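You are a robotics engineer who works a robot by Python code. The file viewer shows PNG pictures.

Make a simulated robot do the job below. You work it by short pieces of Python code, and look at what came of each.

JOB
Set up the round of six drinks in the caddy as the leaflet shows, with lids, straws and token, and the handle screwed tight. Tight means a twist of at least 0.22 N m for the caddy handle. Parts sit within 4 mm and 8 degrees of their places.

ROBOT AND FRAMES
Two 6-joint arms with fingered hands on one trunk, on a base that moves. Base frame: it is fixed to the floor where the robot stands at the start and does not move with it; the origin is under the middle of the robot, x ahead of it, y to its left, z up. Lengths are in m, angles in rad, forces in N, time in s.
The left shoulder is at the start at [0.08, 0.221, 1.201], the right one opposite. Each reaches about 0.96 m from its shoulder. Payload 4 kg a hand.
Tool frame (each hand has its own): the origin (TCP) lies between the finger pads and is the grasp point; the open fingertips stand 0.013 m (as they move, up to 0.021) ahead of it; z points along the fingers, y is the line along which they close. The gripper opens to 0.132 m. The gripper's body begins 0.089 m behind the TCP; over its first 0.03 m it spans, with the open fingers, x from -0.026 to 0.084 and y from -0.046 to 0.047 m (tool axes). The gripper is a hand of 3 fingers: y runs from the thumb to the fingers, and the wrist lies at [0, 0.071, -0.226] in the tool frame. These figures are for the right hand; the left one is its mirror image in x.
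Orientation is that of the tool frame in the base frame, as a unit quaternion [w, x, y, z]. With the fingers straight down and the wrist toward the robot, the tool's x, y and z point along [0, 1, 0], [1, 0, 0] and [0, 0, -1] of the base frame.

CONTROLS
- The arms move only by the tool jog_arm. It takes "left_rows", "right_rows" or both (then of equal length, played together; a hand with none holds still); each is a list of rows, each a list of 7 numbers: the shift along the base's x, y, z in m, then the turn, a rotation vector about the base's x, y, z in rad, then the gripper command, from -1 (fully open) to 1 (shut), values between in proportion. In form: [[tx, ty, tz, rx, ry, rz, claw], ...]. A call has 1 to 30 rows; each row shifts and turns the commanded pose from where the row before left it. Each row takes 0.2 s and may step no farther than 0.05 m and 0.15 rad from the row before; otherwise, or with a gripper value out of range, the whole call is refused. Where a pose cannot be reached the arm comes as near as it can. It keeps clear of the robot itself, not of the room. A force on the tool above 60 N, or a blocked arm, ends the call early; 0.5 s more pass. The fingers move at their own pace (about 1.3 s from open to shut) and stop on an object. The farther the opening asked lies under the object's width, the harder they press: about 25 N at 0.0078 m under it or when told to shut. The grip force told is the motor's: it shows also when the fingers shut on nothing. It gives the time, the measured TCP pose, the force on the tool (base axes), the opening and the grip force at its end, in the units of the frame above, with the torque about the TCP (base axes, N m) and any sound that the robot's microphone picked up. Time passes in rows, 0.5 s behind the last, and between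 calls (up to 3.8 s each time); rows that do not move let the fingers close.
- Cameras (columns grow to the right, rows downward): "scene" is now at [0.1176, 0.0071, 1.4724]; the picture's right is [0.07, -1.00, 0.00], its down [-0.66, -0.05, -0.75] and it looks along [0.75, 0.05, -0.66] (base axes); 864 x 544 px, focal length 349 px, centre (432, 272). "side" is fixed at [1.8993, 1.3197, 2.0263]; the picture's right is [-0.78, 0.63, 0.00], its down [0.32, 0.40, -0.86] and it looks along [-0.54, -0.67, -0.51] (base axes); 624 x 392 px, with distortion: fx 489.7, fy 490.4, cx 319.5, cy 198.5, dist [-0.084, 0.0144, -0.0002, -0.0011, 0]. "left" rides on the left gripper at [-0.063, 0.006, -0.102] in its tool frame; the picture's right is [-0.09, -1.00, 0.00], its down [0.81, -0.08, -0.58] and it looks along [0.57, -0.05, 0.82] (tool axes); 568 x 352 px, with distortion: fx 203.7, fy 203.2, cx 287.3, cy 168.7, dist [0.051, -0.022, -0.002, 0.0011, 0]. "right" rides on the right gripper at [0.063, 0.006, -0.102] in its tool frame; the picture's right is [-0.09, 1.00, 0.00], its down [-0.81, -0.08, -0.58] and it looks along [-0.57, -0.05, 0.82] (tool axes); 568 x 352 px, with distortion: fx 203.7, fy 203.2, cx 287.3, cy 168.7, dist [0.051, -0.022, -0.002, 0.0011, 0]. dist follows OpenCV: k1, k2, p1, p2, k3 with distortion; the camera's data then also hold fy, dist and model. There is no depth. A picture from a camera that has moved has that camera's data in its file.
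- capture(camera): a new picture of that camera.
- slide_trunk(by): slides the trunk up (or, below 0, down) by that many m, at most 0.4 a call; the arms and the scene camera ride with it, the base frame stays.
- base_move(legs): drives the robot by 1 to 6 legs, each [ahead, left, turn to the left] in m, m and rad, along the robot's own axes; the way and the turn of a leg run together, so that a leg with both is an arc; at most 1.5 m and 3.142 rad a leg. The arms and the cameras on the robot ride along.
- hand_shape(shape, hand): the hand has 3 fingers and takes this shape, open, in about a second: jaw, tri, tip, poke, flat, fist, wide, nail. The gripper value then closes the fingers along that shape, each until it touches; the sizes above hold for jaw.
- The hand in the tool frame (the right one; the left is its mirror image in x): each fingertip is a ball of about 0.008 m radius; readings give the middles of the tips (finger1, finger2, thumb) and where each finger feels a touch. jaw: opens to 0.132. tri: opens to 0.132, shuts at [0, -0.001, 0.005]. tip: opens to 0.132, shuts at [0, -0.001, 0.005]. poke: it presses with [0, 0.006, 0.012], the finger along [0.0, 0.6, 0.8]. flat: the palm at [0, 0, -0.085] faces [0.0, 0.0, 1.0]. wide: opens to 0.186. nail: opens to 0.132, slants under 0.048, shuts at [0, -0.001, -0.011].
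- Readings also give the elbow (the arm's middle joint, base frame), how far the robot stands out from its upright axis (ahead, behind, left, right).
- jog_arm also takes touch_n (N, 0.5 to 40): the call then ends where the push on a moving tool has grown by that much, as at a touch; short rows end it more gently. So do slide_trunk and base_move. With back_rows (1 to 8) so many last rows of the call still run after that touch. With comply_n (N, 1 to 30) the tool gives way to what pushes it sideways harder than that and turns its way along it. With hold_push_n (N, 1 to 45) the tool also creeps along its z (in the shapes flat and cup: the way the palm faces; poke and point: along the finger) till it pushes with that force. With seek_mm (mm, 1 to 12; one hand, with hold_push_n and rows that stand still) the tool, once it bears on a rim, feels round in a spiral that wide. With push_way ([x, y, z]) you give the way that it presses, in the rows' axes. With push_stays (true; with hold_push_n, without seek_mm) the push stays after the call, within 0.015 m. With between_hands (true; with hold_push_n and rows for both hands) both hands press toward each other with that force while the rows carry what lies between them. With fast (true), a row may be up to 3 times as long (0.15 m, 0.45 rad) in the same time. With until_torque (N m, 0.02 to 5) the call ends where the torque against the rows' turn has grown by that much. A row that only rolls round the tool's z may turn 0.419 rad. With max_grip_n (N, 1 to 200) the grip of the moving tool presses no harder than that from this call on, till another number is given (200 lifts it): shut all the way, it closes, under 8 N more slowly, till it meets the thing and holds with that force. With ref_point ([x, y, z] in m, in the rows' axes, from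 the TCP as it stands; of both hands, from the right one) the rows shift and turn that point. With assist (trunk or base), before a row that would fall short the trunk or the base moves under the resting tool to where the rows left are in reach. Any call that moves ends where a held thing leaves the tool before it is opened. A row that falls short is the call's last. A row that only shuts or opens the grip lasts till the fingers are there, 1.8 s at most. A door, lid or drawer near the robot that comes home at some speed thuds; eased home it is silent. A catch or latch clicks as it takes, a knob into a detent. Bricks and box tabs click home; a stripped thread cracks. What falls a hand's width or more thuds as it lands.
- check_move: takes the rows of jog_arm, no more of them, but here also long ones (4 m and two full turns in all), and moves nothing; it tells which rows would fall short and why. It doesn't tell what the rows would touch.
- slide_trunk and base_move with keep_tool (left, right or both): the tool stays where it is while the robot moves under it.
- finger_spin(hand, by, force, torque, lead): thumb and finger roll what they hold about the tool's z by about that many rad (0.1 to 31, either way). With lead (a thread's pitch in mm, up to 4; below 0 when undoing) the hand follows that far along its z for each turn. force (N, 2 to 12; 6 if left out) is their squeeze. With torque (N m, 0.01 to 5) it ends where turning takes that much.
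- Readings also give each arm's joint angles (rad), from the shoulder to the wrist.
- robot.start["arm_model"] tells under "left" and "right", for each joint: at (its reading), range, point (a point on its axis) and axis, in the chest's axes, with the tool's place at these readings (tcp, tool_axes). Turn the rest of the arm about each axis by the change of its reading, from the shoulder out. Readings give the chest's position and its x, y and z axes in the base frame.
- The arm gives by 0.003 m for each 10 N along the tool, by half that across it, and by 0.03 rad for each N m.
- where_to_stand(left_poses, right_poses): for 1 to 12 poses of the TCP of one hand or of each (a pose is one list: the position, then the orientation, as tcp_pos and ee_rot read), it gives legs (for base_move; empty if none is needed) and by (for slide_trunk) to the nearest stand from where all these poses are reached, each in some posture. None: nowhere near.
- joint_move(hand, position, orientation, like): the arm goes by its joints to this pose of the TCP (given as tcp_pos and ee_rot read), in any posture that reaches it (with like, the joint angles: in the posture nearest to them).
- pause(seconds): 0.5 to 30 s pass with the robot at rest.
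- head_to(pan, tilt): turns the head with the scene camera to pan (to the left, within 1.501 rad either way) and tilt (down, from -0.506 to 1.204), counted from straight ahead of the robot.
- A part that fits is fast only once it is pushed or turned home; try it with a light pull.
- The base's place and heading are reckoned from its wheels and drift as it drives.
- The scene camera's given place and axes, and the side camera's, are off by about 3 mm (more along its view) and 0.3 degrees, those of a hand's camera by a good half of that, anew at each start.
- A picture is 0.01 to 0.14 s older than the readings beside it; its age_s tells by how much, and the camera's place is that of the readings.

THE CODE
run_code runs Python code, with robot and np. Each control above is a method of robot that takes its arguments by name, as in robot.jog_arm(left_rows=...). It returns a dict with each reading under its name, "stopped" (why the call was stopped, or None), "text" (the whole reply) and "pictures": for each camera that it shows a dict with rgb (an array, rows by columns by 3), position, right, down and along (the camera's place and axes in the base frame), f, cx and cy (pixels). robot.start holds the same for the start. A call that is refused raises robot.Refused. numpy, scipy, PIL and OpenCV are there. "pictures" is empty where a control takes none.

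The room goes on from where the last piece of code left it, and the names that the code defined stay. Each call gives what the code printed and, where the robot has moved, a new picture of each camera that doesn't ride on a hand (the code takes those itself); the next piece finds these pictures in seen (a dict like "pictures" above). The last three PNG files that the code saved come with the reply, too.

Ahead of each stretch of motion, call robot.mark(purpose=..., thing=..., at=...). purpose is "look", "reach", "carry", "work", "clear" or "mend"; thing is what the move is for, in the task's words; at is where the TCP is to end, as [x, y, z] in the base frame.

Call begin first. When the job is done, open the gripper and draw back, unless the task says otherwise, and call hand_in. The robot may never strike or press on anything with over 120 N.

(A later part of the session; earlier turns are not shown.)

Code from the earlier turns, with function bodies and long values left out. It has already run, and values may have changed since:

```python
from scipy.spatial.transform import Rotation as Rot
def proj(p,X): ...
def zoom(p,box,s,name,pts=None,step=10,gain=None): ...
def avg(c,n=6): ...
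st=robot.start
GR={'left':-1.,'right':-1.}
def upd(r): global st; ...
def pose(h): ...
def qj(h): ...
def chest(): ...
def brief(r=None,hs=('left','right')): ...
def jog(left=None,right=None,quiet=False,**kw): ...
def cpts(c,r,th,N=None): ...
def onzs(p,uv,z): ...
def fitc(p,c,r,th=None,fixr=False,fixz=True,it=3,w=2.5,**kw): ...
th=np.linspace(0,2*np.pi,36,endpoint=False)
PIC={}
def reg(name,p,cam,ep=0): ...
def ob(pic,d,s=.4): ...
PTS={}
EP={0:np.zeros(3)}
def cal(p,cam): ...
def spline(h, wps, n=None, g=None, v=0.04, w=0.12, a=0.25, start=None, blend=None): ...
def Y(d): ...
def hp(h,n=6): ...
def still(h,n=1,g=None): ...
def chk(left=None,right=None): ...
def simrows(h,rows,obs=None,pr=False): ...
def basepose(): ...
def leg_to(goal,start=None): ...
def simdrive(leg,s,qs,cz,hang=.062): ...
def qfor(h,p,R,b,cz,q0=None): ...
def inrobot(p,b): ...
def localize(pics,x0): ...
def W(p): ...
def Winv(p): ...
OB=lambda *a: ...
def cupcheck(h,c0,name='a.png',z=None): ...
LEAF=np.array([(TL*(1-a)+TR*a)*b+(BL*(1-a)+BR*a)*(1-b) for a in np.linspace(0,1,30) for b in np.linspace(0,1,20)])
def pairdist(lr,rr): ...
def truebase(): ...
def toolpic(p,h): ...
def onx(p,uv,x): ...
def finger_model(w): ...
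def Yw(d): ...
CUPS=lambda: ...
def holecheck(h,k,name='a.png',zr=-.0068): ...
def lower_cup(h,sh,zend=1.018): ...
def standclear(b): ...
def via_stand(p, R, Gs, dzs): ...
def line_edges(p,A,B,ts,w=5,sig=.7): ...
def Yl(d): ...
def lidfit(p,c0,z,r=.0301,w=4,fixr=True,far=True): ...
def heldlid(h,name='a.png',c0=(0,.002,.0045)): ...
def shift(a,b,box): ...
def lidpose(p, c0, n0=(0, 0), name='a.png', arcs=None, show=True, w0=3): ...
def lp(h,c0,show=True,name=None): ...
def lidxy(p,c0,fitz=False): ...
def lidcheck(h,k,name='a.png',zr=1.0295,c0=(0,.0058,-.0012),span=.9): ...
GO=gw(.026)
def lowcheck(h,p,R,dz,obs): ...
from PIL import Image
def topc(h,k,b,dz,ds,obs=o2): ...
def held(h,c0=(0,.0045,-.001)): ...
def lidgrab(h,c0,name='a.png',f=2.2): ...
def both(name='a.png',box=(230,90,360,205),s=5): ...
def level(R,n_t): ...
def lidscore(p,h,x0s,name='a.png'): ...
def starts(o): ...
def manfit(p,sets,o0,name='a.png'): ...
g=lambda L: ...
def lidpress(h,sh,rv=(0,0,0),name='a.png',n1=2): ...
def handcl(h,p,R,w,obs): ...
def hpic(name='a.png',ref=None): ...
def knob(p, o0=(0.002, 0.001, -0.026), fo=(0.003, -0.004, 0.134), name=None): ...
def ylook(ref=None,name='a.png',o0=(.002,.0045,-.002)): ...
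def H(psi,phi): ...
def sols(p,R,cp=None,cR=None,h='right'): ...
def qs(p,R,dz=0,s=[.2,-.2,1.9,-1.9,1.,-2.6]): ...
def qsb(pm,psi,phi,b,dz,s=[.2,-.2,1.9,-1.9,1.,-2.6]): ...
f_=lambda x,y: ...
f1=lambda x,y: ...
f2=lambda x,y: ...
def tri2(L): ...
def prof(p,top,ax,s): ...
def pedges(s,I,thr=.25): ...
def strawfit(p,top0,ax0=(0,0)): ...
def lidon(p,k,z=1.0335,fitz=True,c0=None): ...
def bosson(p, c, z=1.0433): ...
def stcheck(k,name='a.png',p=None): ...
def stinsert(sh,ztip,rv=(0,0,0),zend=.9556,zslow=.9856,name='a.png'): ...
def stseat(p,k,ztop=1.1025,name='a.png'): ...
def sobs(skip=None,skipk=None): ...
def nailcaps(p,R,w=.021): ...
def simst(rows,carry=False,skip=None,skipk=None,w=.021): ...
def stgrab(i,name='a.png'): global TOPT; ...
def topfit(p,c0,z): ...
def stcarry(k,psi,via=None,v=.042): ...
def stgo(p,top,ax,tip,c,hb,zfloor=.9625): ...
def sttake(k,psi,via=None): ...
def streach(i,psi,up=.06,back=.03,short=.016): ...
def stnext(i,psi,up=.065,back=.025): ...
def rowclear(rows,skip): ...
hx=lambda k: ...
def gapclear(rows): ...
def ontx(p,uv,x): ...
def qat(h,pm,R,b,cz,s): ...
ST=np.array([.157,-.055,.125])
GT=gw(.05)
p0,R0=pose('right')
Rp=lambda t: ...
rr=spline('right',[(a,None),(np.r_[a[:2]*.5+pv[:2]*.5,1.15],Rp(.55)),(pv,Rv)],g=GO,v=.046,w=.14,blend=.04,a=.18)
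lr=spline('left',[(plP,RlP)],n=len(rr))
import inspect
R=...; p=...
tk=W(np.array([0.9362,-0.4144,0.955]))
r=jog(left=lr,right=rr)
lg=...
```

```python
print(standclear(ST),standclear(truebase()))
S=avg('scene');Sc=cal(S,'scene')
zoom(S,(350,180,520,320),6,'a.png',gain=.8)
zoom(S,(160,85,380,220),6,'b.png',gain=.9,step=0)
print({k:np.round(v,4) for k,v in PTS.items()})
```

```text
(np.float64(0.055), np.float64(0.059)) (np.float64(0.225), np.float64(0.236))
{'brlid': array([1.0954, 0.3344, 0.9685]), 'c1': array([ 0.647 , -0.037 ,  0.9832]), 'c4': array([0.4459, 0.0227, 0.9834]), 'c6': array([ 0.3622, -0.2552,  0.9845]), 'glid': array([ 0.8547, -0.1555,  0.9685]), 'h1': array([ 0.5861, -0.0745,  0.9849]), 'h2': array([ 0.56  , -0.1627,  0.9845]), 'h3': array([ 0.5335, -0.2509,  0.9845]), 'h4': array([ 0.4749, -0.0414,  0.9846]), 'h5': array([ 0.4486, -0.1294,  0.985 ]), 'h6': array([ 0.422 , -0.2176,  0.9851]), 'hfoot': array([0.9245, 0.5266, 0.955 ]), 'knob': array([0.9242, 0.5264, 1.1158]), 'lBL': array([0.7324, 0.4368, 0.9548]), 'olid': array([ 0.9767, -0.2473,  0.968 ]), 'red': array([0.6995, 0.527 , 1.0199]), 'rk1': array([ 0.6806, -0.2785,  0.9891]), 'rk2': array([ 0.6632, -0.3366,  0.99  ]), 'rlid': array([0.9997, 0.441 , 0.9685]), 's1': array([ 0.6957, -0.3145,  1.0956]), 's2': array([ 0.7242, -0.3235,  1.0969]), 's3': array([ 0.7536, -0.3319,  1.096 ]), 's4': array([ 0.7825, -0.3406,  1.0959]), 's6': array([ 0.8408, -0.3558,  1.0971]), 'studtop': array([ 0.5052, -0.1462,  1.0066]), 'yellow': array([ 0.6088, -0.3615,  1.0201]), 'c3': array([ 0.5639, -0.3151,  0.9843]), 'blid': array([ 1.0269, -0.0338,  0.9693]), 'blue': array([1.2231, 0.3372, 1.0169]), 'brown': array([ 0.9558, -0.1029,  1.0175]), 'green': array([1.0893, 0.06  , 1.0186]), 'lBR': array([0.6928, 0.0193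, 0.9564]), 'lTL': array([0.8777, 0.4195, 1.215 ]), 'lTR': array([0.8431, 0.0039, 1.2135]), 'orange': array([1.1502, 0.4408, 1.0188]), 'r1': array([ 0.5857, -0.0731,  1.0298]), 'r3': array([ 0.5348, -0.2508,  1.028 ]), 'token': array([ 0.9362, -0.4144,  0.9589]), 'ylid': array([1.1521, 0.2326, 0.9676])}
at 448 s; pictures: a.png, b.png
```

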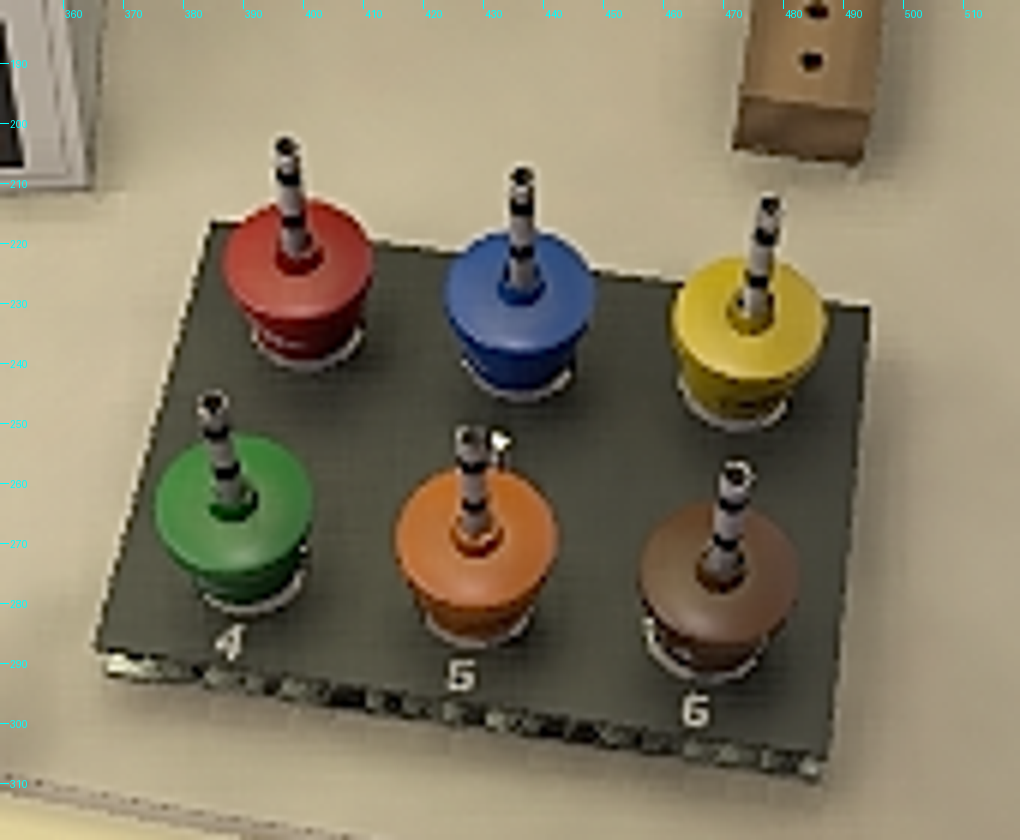

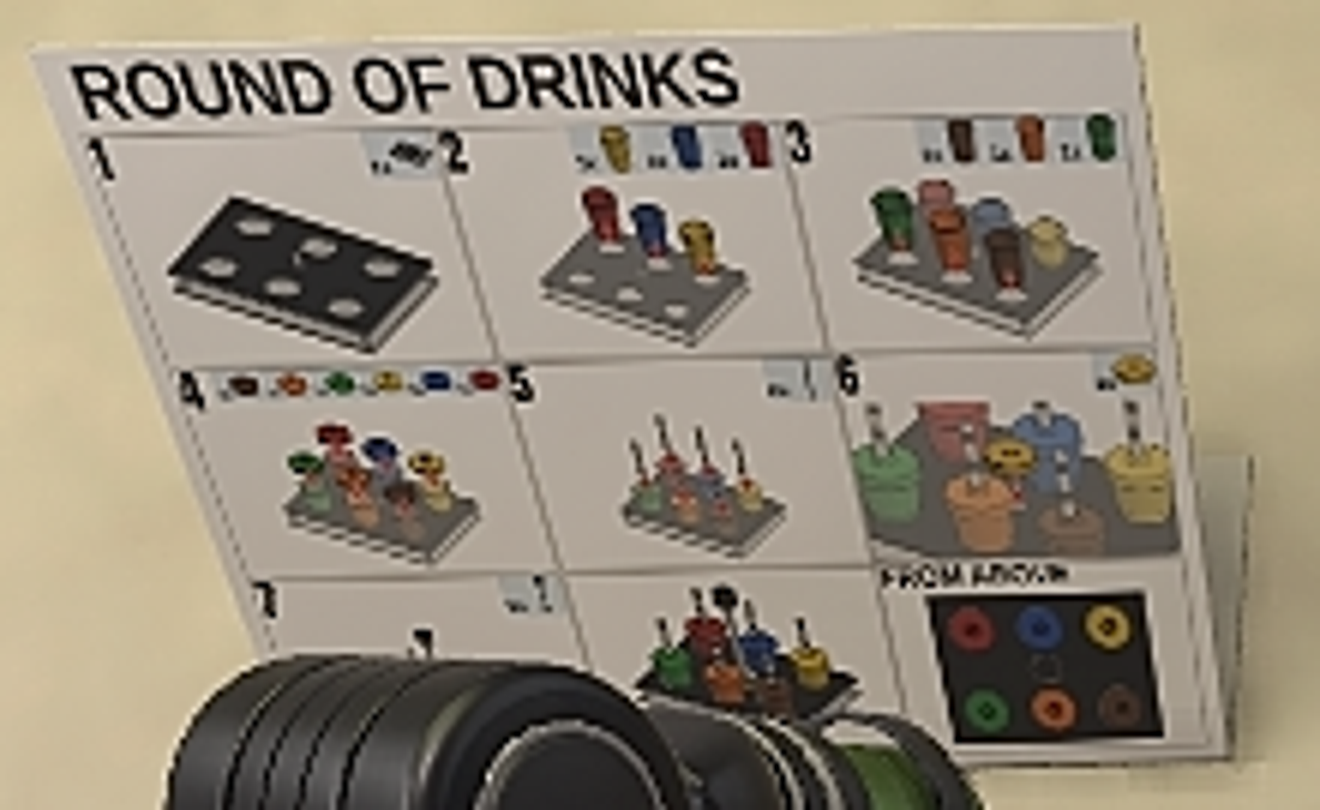

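```python
r=upd(robot.base_move(legs=[lg]));brief(r,['left','right']);print(truebase())
S=avg('scene');Sc=cal(S,'scene')
names=['c1','c3','c4','c6','studtop','token','lBR','rk1','rk2']
uv=proj(Sc,W(np.array([PTS[k] for k in names])));print(dict(zip(names,uv.round(1).tolist())))
zoom(S,(380,130,640,430),4,'a.png',uv,gain=.8)
```

```text
t 450.2 stopped: None | base [0.0832, -0.007, 0.026] chest z 1.4842
  left [0.5178, 0.1686, 1.1384] yaw -38.8 z [ 0.005  0.004 -1.   ] F [-0.7, -0.1, -1.1] T [0.03, -0.01, 0.0] w 0.0263 g 20.6 q [-0.033  0.075  2.426  0.431 -1.887  2.735]
  right [0.8193, -0.443, 1.0303] yaw 13.5 z [ 0.001  0.002 -1.   ] F [0.2, 0.3, 0.0] T [-0.02, -0.01, -0.02] w 0.0498 g 0.1 q [ 0.408  0.742  1.011 -2.726  1.182 -0.665]
  + left_touch [[-0.007, 0.0142, -0.0087], [0.0071, 0.0182, -0.0071], [-0.0001, -0.017, -0.0113]]
[ 0.1587 -0.057   0.1254]
{'c1': [425.4, 270.6], 'c3': [545.4, 302.0], 'c4': [397.0, 353.1], 'c6': [531.2, 393.4], 'studtop': [474.9, 323.1], 'token': [557.7, 185.3], 'lBR': [403.7, 259.7], 'rk1': [523.8, 257.2], 'rk2': [548.7, 263.2]}
at 450 s; pictures: scene, side, a.png
```

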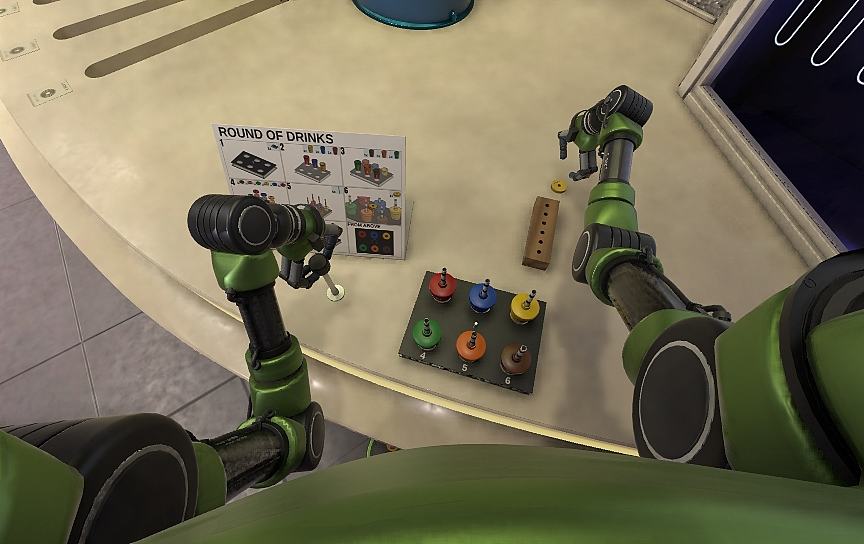

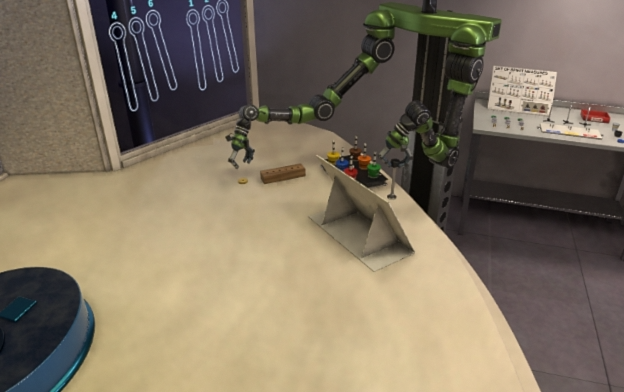

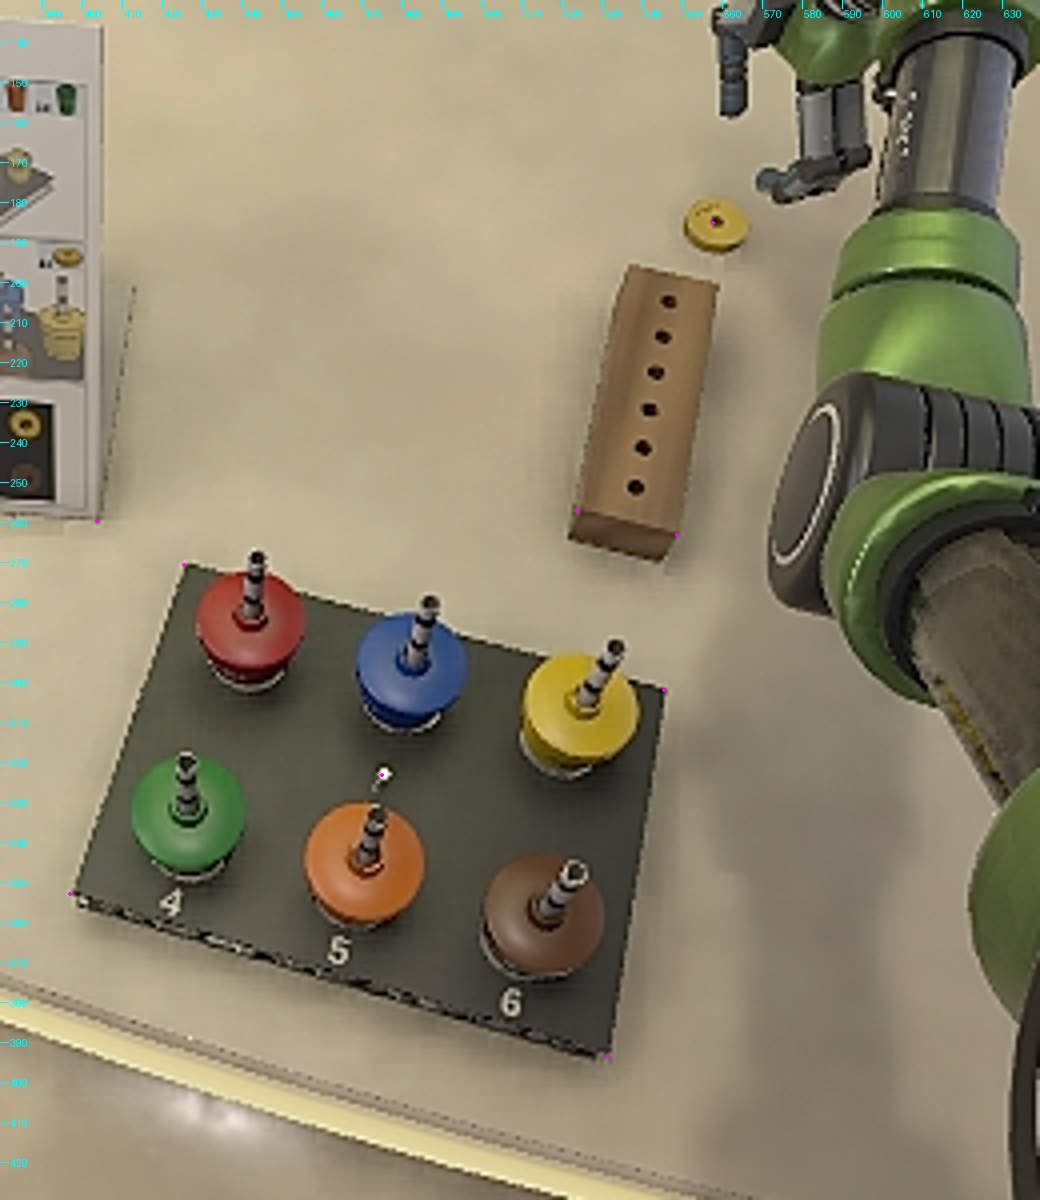

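```python
reg('S13',S,'scene',13)
ob('S13',dict(c1=(425.6,270.0),c3=(545.6,301.6),c4=(397.9,352.6),c6=(531.9,392.7),studtop=(475.3,322.8),token=(558.3,184.8),lBR=(404.0,259.0),rk2=(549.0,263.0)))
EP[13]=localize(['S13'],EP[12]);DR=EP[13]
P=hp('right');tk=W(PTS['token']);print(tk,proj(P,tk))
c,r_,e,E=fitc(P,tk,.022,w=4);print(c,r_,e)
u=proj(P,tk)[0].astype(int)
zoom(P,(u[0]-50,u[1]-45,u[0]+50,u[1]+45),10,'a.png',proj(P,cpts(tk,.022,th)))
Image.fromarray(P['rgb']).resize((1136,704)).save('b.png')
```

```text
drift [ 0.074  -0.0572  0.0995] res []
[ 0.8224 -0.4411  0.9589] [[281.5916 112.3447]]
[ 0.8208 -0.4411  0.9589] 0.022038879858399908 0.17796475234870685
at 450 s; pictures: a.png, b.png
```

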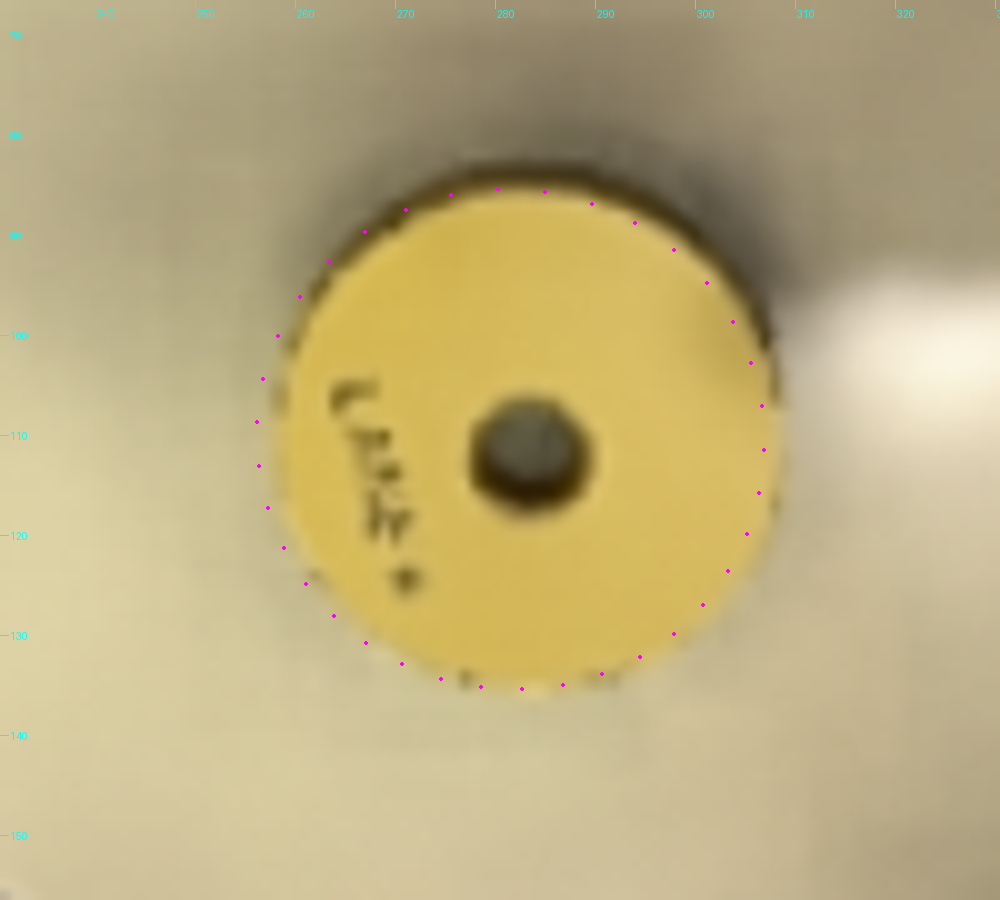

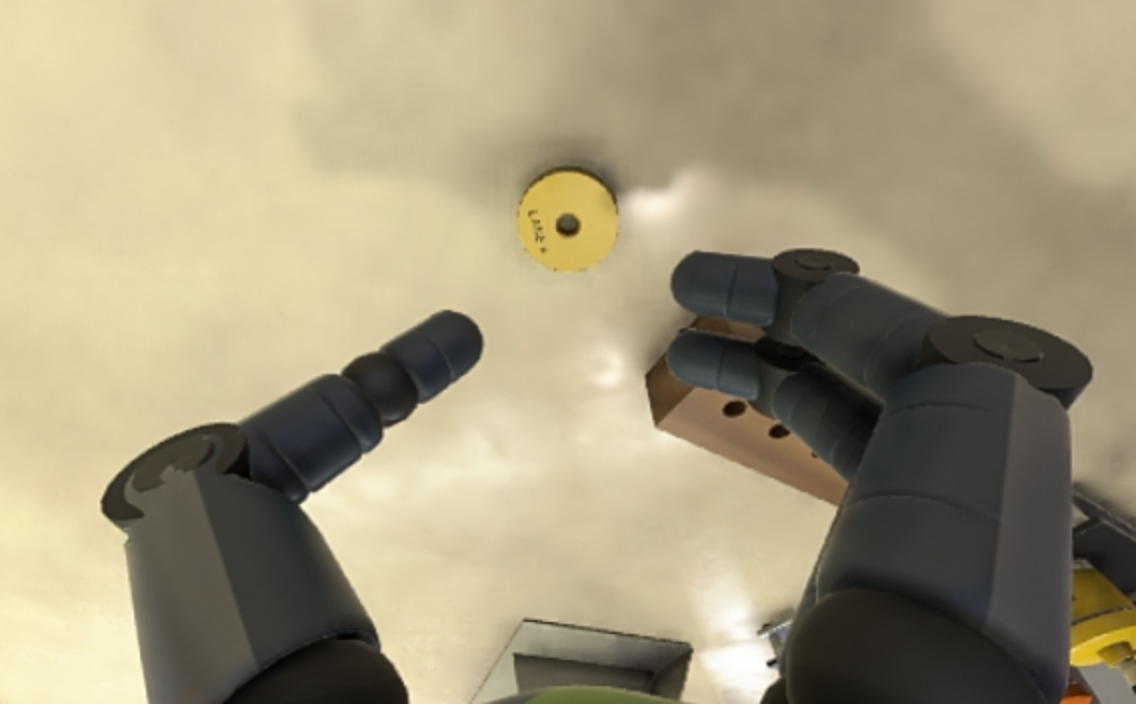

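```python
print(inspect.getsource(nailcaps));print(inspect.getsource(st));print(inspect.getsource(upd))
R0=pose('right')[1];print(pose('right')[0],P['t'])
print({k:v for k,v in r.items() if 'right' in k})
tkc=c.copy()
for uv,z in(((558.8,200.6),.99),((536.4,195.8),.99),((549,263),.99)):
    q=onzs(cal(S,'scene'),np.array([uv]),z)[0];print(q,(R0.T@(q-np.r_[tkc[:2],.951])).round(3))
lowcheck('right',np.r_[tkc[:2],.950],R0,0,OB(LEAF,CUPS()))
```

```text
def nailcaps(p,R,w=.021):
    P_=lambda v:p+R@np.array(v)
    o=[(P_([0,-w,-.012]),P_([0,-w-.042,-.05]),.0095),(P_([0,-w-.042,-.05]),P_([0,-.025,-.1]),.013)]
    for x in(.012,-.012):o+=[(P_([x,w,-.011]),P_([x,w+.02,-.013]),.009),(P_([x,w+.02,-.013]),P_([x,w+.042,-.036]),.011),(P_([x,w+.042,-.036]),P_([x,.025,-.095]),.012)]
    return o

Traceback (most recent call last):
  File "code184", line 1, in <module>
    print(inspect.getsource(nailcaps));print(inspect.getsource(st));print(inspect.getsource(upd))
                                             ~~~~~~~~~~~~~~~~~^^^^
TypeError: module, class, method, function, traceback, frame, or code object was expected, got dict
at 450 s; pictures: none, as the robot has not moved
```

```python
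R0=pose('right')[1];print(pose('right')[0],P['t'])
print({k:v for k,v in r.items() if 'right' in k})
tkc=c.copy()
for uv,z in(((558.8,200.6),.99),((536.4,195.8),.99),((549,263),.99)):
    q=onzs(cal(S,'scene'),np.array([uv]),z)[0];print(q,(R0.T@(q-np.r_[tkc[:2],.951])).round(3))
lowcheck('right',np.r_[tkc[:2],.950],R0,0,OB(LEAF,CUPS()))
print(r['text'])
```

```text
[ 0.8193 -0.443   1.0303] [ 0.8189 -0.4426  1.0309]
{'right_tcp_pos': [0.8193, -0.443, 1.0303], 'right_ee_rot': [-0.001, 0.785, -0.619, 0.0], 'right_force': [0.2, 0.3, 0.0], 'right_torque': [-0.02, -0.01, -0.02], 'right_width': 0.0498, 'right_grasp_force': 0.1, 'right_shape': 'nail', 'right_fingertips': [[0.0121, 0.0338, -0.0087], [-0.0117, 0.0337, -0.0102], [0.0001, -0.0337, -0.0114]], 'right_joint angles': [0.408, 0.742, 0.0, 1.011, -2.726, 1.182, -0.665], 'right_elbow': [0.4304, -0.3303, 1.2345]}
[ 0.7429 -0.4113  0.99  ] [-0.047  0.069 -0.039]
[ 0.7651 -0.3554  0.99  ] [-0.096  0.034 -0.039]
[ 0.558  -0.3362  0.99  ] [-0.163  0.231 -0.039]
at grasp [ 0.4   0.78  0.71 -2.67  0.94 -0.79] err 0.0000 wd 0.698 clear 0.162 other arm 0.218
clock: 450.2
left_tcp_pos: [0.5178, 0.1686, 1.1384]
left_ee_rot: [0.003, -0.432, 0.902, 0.001]
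left_force: [-0.7, -0.1, -1.1]
left_torque: [0.03, -0.01, 0.0]
left_width: 0.0263
left_grasp_force: 20.6
left_shape: nail
left_fingertips: [[-0.0118, 0.0186, -0.0108], [0.0115, 0.0233, -0.0123], [0.0002, -0.0225, -0.012]]
left_touch: [[-0.007, 0.0142, -0.0087], [0.0071, 0.0182, -0.0071], [-0.0001, -0.017, -0.0113]]
left_joint angles: [-0.033, 0.075, 0.0, 2.426, 0.431, -1.887, 2.735]
left_elbow: [0.2224, 0.2174, 1.118]
right_tcp_pos: [0.8193, -0.443, 1.0303]
right_ee_rot: [-0.001, 0.785, -0.619, 0.0]
right_force: [0.2, 0.3, 0.0]
right_torque: [-0.02, -0.01, -0.02]
right_width: 0.0498
right_grasp_force: 0.1
right_shape: nail
right_fingertips: [[0.0121, 0.0338, -0.0087], [-0.0117, 0.0337, -0.0102], [0.0001, -0.0337, -0.0114]]
right_joint angles: [0.408, 0.742, 0.0, 1.011, -2.726, 1.182, -0.665]
right_elbow: [0.4304, -0.3303, 1.2345]
trunk travel left (down, up): [-0.737, 0.103]
robot x, y, heading: [0.0832, -0.007, 0.026]
stands out: [0.808, 0.29, 0.294, 0.546]
chest position: [0.0863, -0.0072, 1.4842]
chest axes: [[0.9997, 0.0252, -0.0022], [-0.0252, 0.9997, 0.0008], [0.0022, -0.0007, 1.0]]
head pan, tilt: [-0.122, 1.08]
at 450 s; pictures: none, as the robot has not moved
```

```python
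Rg=Y(13.5)
tg=np.r_[tkc[:2],.956]-Rg[:,1]*.0012+(pose('right')[0]-P['t'])*[1,1,0]*0
robot.mark(purpose='reach',thing='token',at=[float(tg[0]),float(tg[1]),.950])
rows=spline('right',[(tg,Rg)],n=5,g=GT);jog(right=rows)
P=hp('right');c,r_,e,E=fitc(P,tkc,.022,w=3);print(c,r_,e,P['t'],P['R'].T@(c-P['t']))
zoom(P,(200,100,370,230),6,'a.png',proj(P,cpts(c,.022,th)))
```

```text
t 452.2 stopped: None | base [0.0831, -0.007, 0.026] chest z 1.4857
  right [0.8234, -0.4403, 0.9558] yaw 13.5 z [-0.     0.003 -1.   ] F [0.0, -0.1, -0.2] T [0.01, -0.03, 0.02] w 0.0498 g 0.0 q [ 0.403  0.77   0.74  -2.674  0.96  -0.777]
  + left_touch [[-0.0066, 0.014, -0.0081], [0.0076, 0.0185, -0.0085], [0.0, -0.0168, -0.0108]]
  + right joints allow a turn about the tool's z of [0.175, -0.349]
[ 0.8208 -0.4413  0.9589] 0.02232308370242493 0.16519307177979314 [ 0.8232 -0.4409  0.9561] [-0.0002  0.0025 -0.0028]
at 452 s; pictures: scene, side, a.png
```

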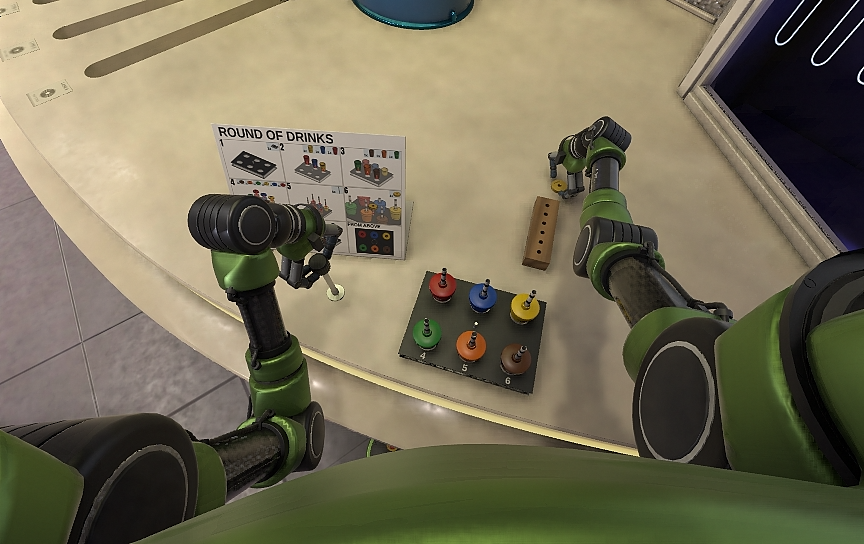

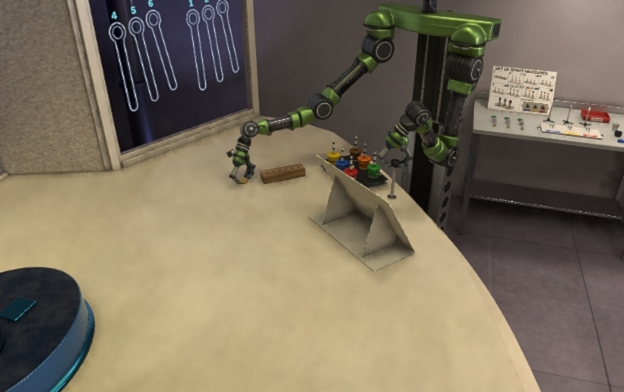

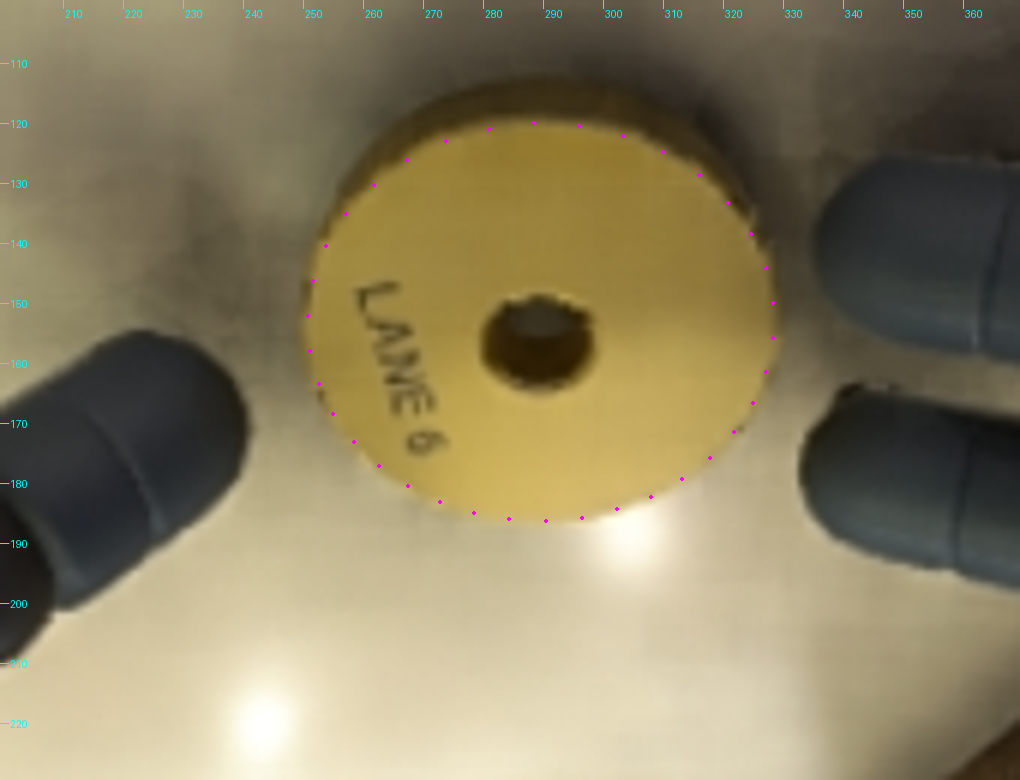

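```python
d=P['R'][:,1]*.001
rows=[[d[0],d[1],-.002,0,0,0,GT]]+[[0,0,-.002,0,0,0,GT]]*4
r=jog(right=rows,touch_n=2.5)
if r['stopped']:
    robot.mark(purpose='work',thing='token',at=[float(x) for x in pose('right')[0]])
    r=jog(right=still('right',4,1.0),hold_push_n=3,max_grip_n=7)
    print(r['right_fingertips'],r.get('right_touch'))
    P=hp('right');c,r_,e,E=fitc(P,c,.0222,w=3);print(c,r_,e,P['t'],P['R'].T@(c-P['t']))
    zoom(P,(200,100,370,230),6,'a.png',proj(P,cpts(c,.022,th)))
```

```text
t 454.0 stopped: stopped in row 5 (right hand): the force on the tool changed by as much as was asked; the commanded pose now lies on the row's line, as far along as the tool got | base [0.0831, -0.007, 0.026] chest z 1.4857
  right [0.8224, -0.4404, 0.95] yaw 13.5 z [ 0.001  0.002 -1.   ] F [0.3, 0.1, 0.8] T [-0.02, -0.05, 0.0] w 0.0497 g 0.0 q [ 0.403  0.766  0.73  -2.667  0.946 -0.785]
  + left_touch [[-0.0075, 0.0139, -0.0081], [0.0076, 0.018, -0.0083], [0.0, -0.0173, -0.0106]]
  + right_touch [None, None, [-0.0004, -0.0341, -0.0002]]
  + right joints allow a turn about the tool's z of [0.175, -0.349]
  + stopped in row 5 (right hand) the force on the tool changed by as much as was asked; the commanded pose now lies on the row's line, as far along as the tool got
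t 456.2 stopped: None | base [0.0831, -0.007, 0.026] chest z 1.4857
  right [0.8233, -0.4406, 0.9481] yaw 13.5 z [ 0.003  0.    -1.   ] F [0.0, -0.3, 2.9] T [0.02, -0.06, -0.02] w 0.0373 g 6.9 q [ 0.403  0.775  0.709 -2.662  0.932 -0.794]
  + left_mean force [-0.05, -0.08, -1.48]
  + left_touch [[-0.0067, 0.0148, -0.0078], [0.0071, 0.0187, -0.0082], [0.0005, -0.0168, -0.0108]]
  + right_mean force [0.36, -0.37, 3.03]
  + right_touch [[0.0086, 0.0224, -0.0109], [-0.007, 0.0214, -0.009], [-0.0004, -0.0219, -0.0087]]
  + right joints allow a turn about the tool's z of [0.175, -0.349]
[[0.012, 0.0272, -0.011], [-0.0118, 0.0257, -0.0112], [0.0006, -0.0272, -0.012]] [[0.0086, 0.0224, -0.0109], [-0.007, 0.0214, -0.009], [-0.0004, -0.0219, -0.0087]]
[ 0.8209 -0.4413  0.9589] 0.022454607539508824 0.11237226185280974 [ 0.8233 -0.4408  0.9483] [-0.0001  0.0024 -0.0106]
at 456 s; pictures: scene, side, a.png
```

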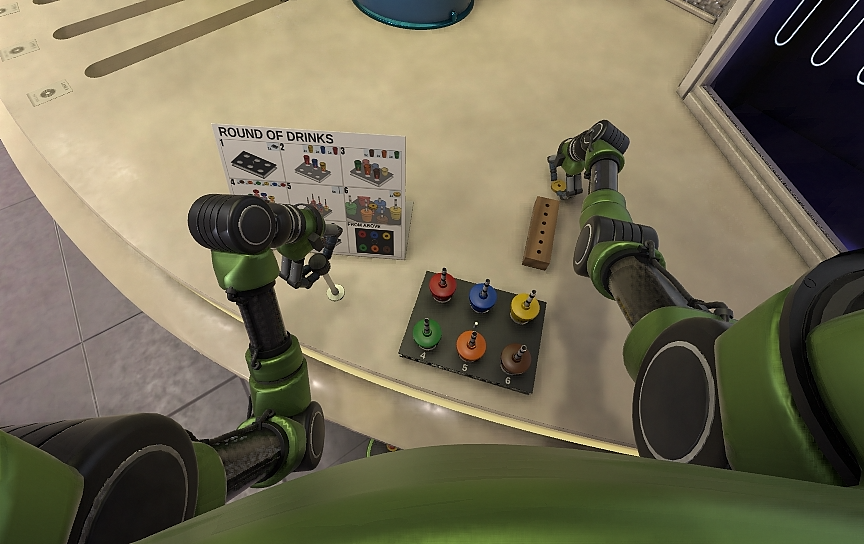

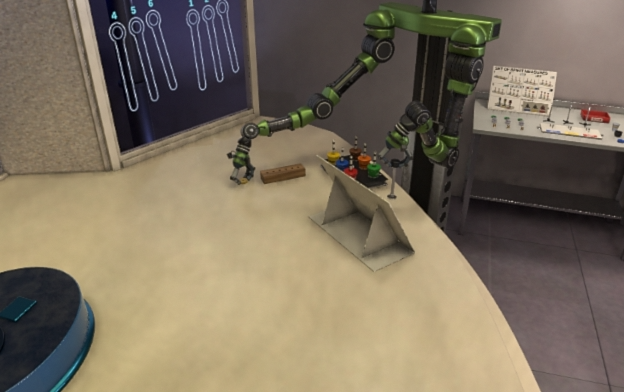

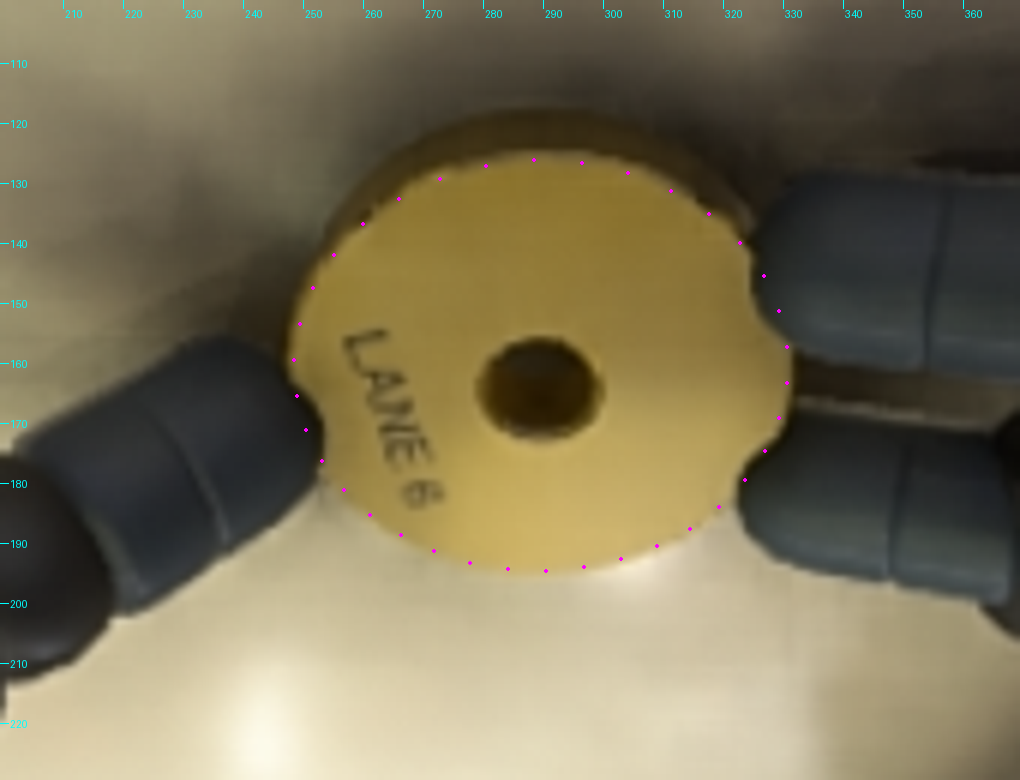

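```python
sd=W(PTS['studtop'])
robot.mark(purpose='carry',thing='token',at=[float(sd[0]),float(sd[1]),0.984])
Pg=P
r=jog(right=[[0,0,.004,0,0,0,1.0]]+[[0,0,.008,0,0,0,1.0]]*3)
print(r['right_fingertips'],r.get('right_touch'))
P=hp('right');c0=P['t']+P['R']@np.array([0,.0024,-.0106]);c,r_,e,E=fitc(P,c0,.0224,fixr=True,fixz=False,w=3);print(c,r_,e,P['t'],P['R'].T@(c-P['t']))
zoom(P,(200,100,370,230),6,'a.png',proj(P,cpts(c,.0224,th)))
```

```text
t 457.4 stopped: None | base [0.0831, -0.007, 0.026] chest z 1.4857
  right [0.8229, -0.4409, 0.9737] yaw 13.5 z [ 0.003  0.    -1.   ] F [0.5, -0.7, 0.6] T [0.01, -0.01, 0.04] w 0.0371 g 6.7 q [ 0.403  0.752  0.824 -2.691  1.019 -0.742]
  + left_touch [[-0.0074, 0.014, -0.0073], [0.0074, 0.0175, -0.0087], [0.0001, -0.0166, -0.0121]]
  + right_touch [[0.0091, 0.0222, -0.0113], [-0.007, 0.021, -0.009], [-0.0008, -0.0199, -0.0104]]
  + right joints allow a turn about the tool's z of [0.175, -0.524]
[[0.012, 0.0272, -0.011], [-0.0118, 0.0257, -0.0112], [0.0006, -0.0272, -0.012]] [[0.0091, 0.0222, -0.0113], [-0.007, 0.021, -0.009], [-0.0008, -0.0199, -0.0104]]
[ 0.8203 -0.4412  0.9833] 0.0224 0.15572365027482526 [ 0.8229 -0.4414  0.9738] [-0.0008  0.0024 -0.0096]
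at 457 s; pictures: scene, side, a.png
```

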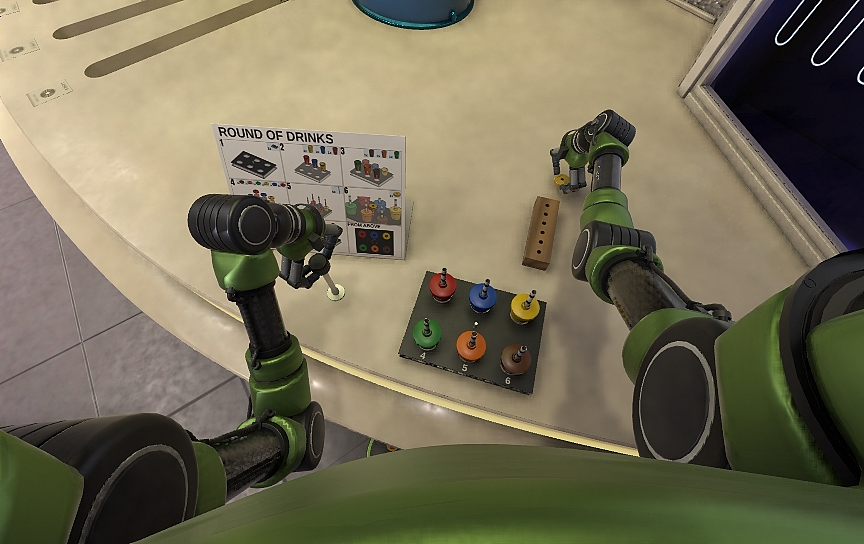

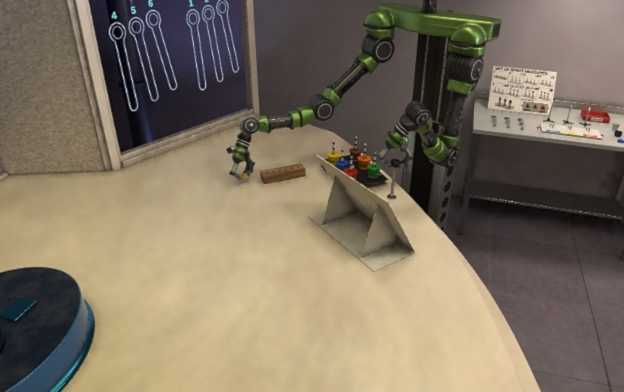

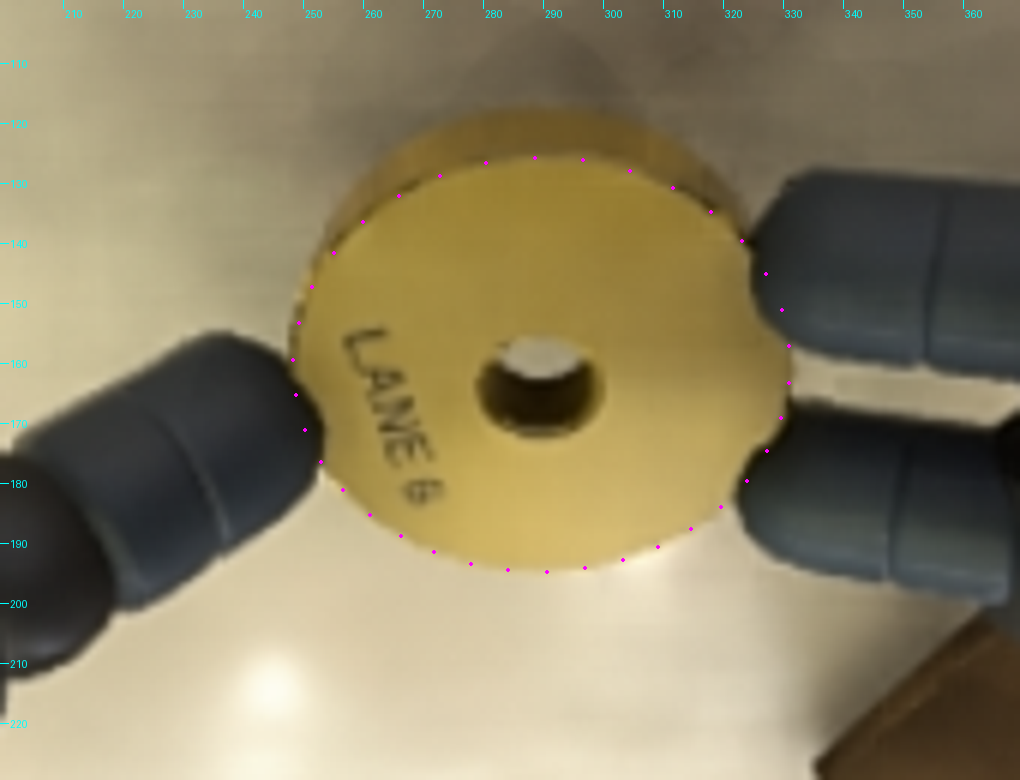

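```python
b=truebase();print(b)
for cz in (1.486,1.53,1.575):
  for pm,yw in (((.70,-.25,1.12),40),((.60,-.19,1.122),50),((.5052,-.1462,1.122),56),((.5052,-.1462,1.05),56),((.5052,-.1462,.984),56),((.5052,-.1462,1.122),66),((.5052,-.1462,1.05),66)):
    q,e,m=qat('right',pm,Y(yw),b,cz,[.8,.2,2.0,-2.7,1.7,-.5]);print(cz,pm,yw,q.round(2),m)
print([j['range'] for j in robot.start['arm_model']['right']['joints']] if 'joints' in robot.start['arm_model']['right'] else robot.start['arm_model']['right'])
```

```text
[ 0.1574 -0.0559  0.1255]
1.486 (0.7, -0.25, 1.12) 40 [ 0.2   0.22  2.15 -2.66  1.8  -0.53] 0.2
1.486 (0.6, -0.19, 1.122) 50 [ 0.05  0.01  2.42 -2.64  1.87 -0.51] 0.14
1.486 (0.5052, -0.1462, 1.122) 56 [-0.17 -0.2   2.57 -2.71  1.84 -0.44] -1
1.486 (0.5052, -0.1462, 1.05) 56 [-0.17 -0.36  2.5  -2.72  1.57 -0.56] 0.07
1.486 (0.5052, -0.1462, 0.984) 56 [-0.17 -0.43  2.35 -2.71  1.36 -0.65] 0.15
1.486 (0.5052, -0.1462, 1.122) 66 [-0.13 -0.18  2.57 -2.58  1.91 -0.56] -1
1.486 (0.5052, -0.1462, 1.05) 66 [-0.13 -0.33  2.48 -2.61  1.66 -0.72] 0.08
1.53 (0.7, -0.25, 1.12) 40 [ 0.2   0.15  2.09 -2.67  1.68 -0.59] 0.19
1.53 (0.6, -0.19, 1.122) 50 [ 0.05 -0.08  2.36 -2.66  1.73 -0.58] 0.2
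1.53 (0.5052, -0.1462, 1.122) 56 [-0.17 -0.31  2.56 -2.72  1.67 -0.52] 0.01
1.53 (0.5052, -0.1462, 1.05) 56 [-0.17 -0.41  2.4  -2.72  1.43 -0.62] 0.14
1.53 (0.5052, -0.1462, 0.984) 56 [-0.17 -0.45  2.23 -2.7   1.24 -0.72] 0.17
1.53 (0.5052, -0.1462, 1.122) 66 [-0.13 -0.28  2.54 -2.61  1.75 -0.66] 0.03
1.53 (0.5052, -0.1462, 1.05) 66 [-0.13 -0.39  2.38 -2.61  1.53 -0.79] 0.18
1.575 (0.7, -0.25, 1.12) 40 [ 0.2   0.09  2.01 -2.68  1.56 -0.65] 0.19
1.575 (0.6, -0.19, 1.122) 50 [ 0.05 -0.15  2.27 -2.66  1.6  -0.65] 0.2
1.575 (0.5052, -0.1462, 1.122) 56 [-0.17 -0.38  2.46 -2.72  1.51 -0.58] 0.1
1.575 (0.5052, -0.1462, 1.05) 56 [-0.17 -0.45  2.29 -2.71  1.29 -0.69] 0.16
1.575 (0.5052, -0.1462, 0.984) 56 [-0.17 -0.46  2.1  -2.67  1.12 -0.78] 0.19
1.575 (0.5052, -0.1462, 1.122) 66 [-0.13 -0.35  2.44 -2.61  1.61 -0.75] 0.12
1.575 (0.5052, -0.1462, 1.05) 66 [-0.13 -0.42  2.27 -2.61  1.4  -0.87] 0.26
{'at': [-0.08395, 1.38352, 0.0, 2.19859, -0.05952, 2.00434, 0.03927], 'range': [[-1.8675, 1.8675], [-1.15192, 2.16421], [0.0, 0.0], [0.03491, 2.56563], [-2.86234, 2.86234], [-2.00713, 2.00713], [-3.00197, 3.00197]], 'point': [[0.0767, -0.2219, 0.1038], [0.0769, -0.2218, 0.0002], [0.1871, -0.2125, -0.0205], [0.4512, -0.1903, -0.0314], [0.4386, -0.1915, 0.0838], [0.3392, -0.1999, 0.2939], [0.2944, -0.1999, 0.2401]], 'axis': [[0.0025, 0.0008, -1.0], [0.0838, -0.9965, -0.0006], [0.0, 0.0, 0.0], [0.0838, -0.9965, -0.0006], [-0.4273, -0.0365, 0.9034], [0.0301, -0.9992, -0.0261], [-0.6406, 0.0008, -0.7679]], 'slides': [False, False, False, False, False, False, False], 'tcp': [0.2692, -0.1997, 0.0681], 'tool_axes': [[0.0001, 1.0, 0.001], [1.0, -0.0001, 0.0029], [0.0029, 0.001, -1.0]]}
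at 457 s; pictures: none, as the robot has not moved
```

```python
HS=np.array([PTS['h%d'%i] for i in range(1,7)]);SDm=PTS['studtop']
def cupdist(a,b,rr):
    u=np.linspace(0,1,15)[:,None];X=a+(b-a)*u;m=9
    prof=np.array([[.022,.985],[.027,1.024],[.0305,1.024],[.0305,1.0335],[.008,1.04],[.008,1.043],[.004,1.043],[.004,1.103],[0,1.103]])
    pp=np.concatenate([prof[i]+(prof[i+1]-prof[i])*np.linspace(0,1,14)[:,None] for i in range(len(prof)-1)])
    out=[]
    for h in HS:
        rz=np.c_[np.linalg.norm(X[:,:2]-h[:2],axis=1),X[:,2]]
        out.append(np.linalg.norm(rz[:,None]-pp[None],axis=2).min()-rr)
    return np.array(out)
for yw in (50,53,56,59,62,66):
  R=Y(yw)
  for w in(.027,.032):
    m=np.min([[cupdist(*c_) for c_ in nailcaps(np.r_[SDm[:2],z]-R[:,1]*.0024,R,w)] for z in np.arange(.982,1.11,.01)],axis=(0,1))
    print(yw,w,m.round(4),'h2 in tool',(R.T@(HS[1]-SDm+R[:,1]*.0024))[:2].round(4))
print(list(PIC.keys()))
```

```text
50 0.027 [-0.0046  0.013   0.0345  0.0474  0.0027 -0.0006] h2 in tool [ 0.0526 -0.0203]
50 0.032 [-0.0091  0.0139  0.0345  0.0477  0.0031 -0.0055] h2 in tool [ 0.0526 -0.0203]
53 0.027 [-0.0028  0.0145  0.0311  0.0438  0.004  -0.0005] h2 in tool [ 0.0537 -0.0175]
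53 0.032 [-0.007   0.0156  0.0311  0.0441  0.0047 -0.0053] h2 in tool [ 0.0537 -0.0175]
56 0.027 [-0.0006  0.016   0.0277  0.0402  0.0053  0.0001] h2 in tool [ 0.0546 -0.0146]
56 0.032 [-0.0044  0.0173  0.0275  0.0403  0.0064 -0.0044] h2 in tool [ 0.0546 -0.0146]
59 0.027 [0.0019 0.0175 0.0242 0.0365 0.0067 0.0011] h2 in tool [ 0.0555 -0.0118]
59 0.032 [-0.0015  0.019   0.0238  0.0365  0.008  -0.0031] h2 in tool [ 0.0555 -0.0118]
62 0.027 [0.0047 0.0173 0.0209 0.0327 0.0081 0.0026] h2 in tool [ 0.0561 -0.0088]
62 0.032 [ 0.0017  0.0206  0.0201  0.0325  0.0097 -0.0012] h2 in tool [ 0.0561 -0.0088]
66 0.027 [0.0088 0.0155 0.0166 0.0278 0.01   0.0051] h2 in tool [ 0.0568 -0.0049]
66 0.032 [0.0064 0.0185 0.0153 0.0271 0.0119 0.0019] h2 in tool [ 0.0568 -0.0049]
['S0', 'S2', 'D0', 'L1', 'R1', 'L4', 'R4', 'L2', 'R2', 'L6', 'R6', 'S6', 'L7', 'R7', 'S7', 'S9', 'L9', 'R9', 'S11', 'R11', 'S14', 'R14', 'S39', 'S42', 'S44', 'S46', 'S50', 'S66', 'S68', 'S13']
at 457 s; pictures: none, as the robot has not moved
```

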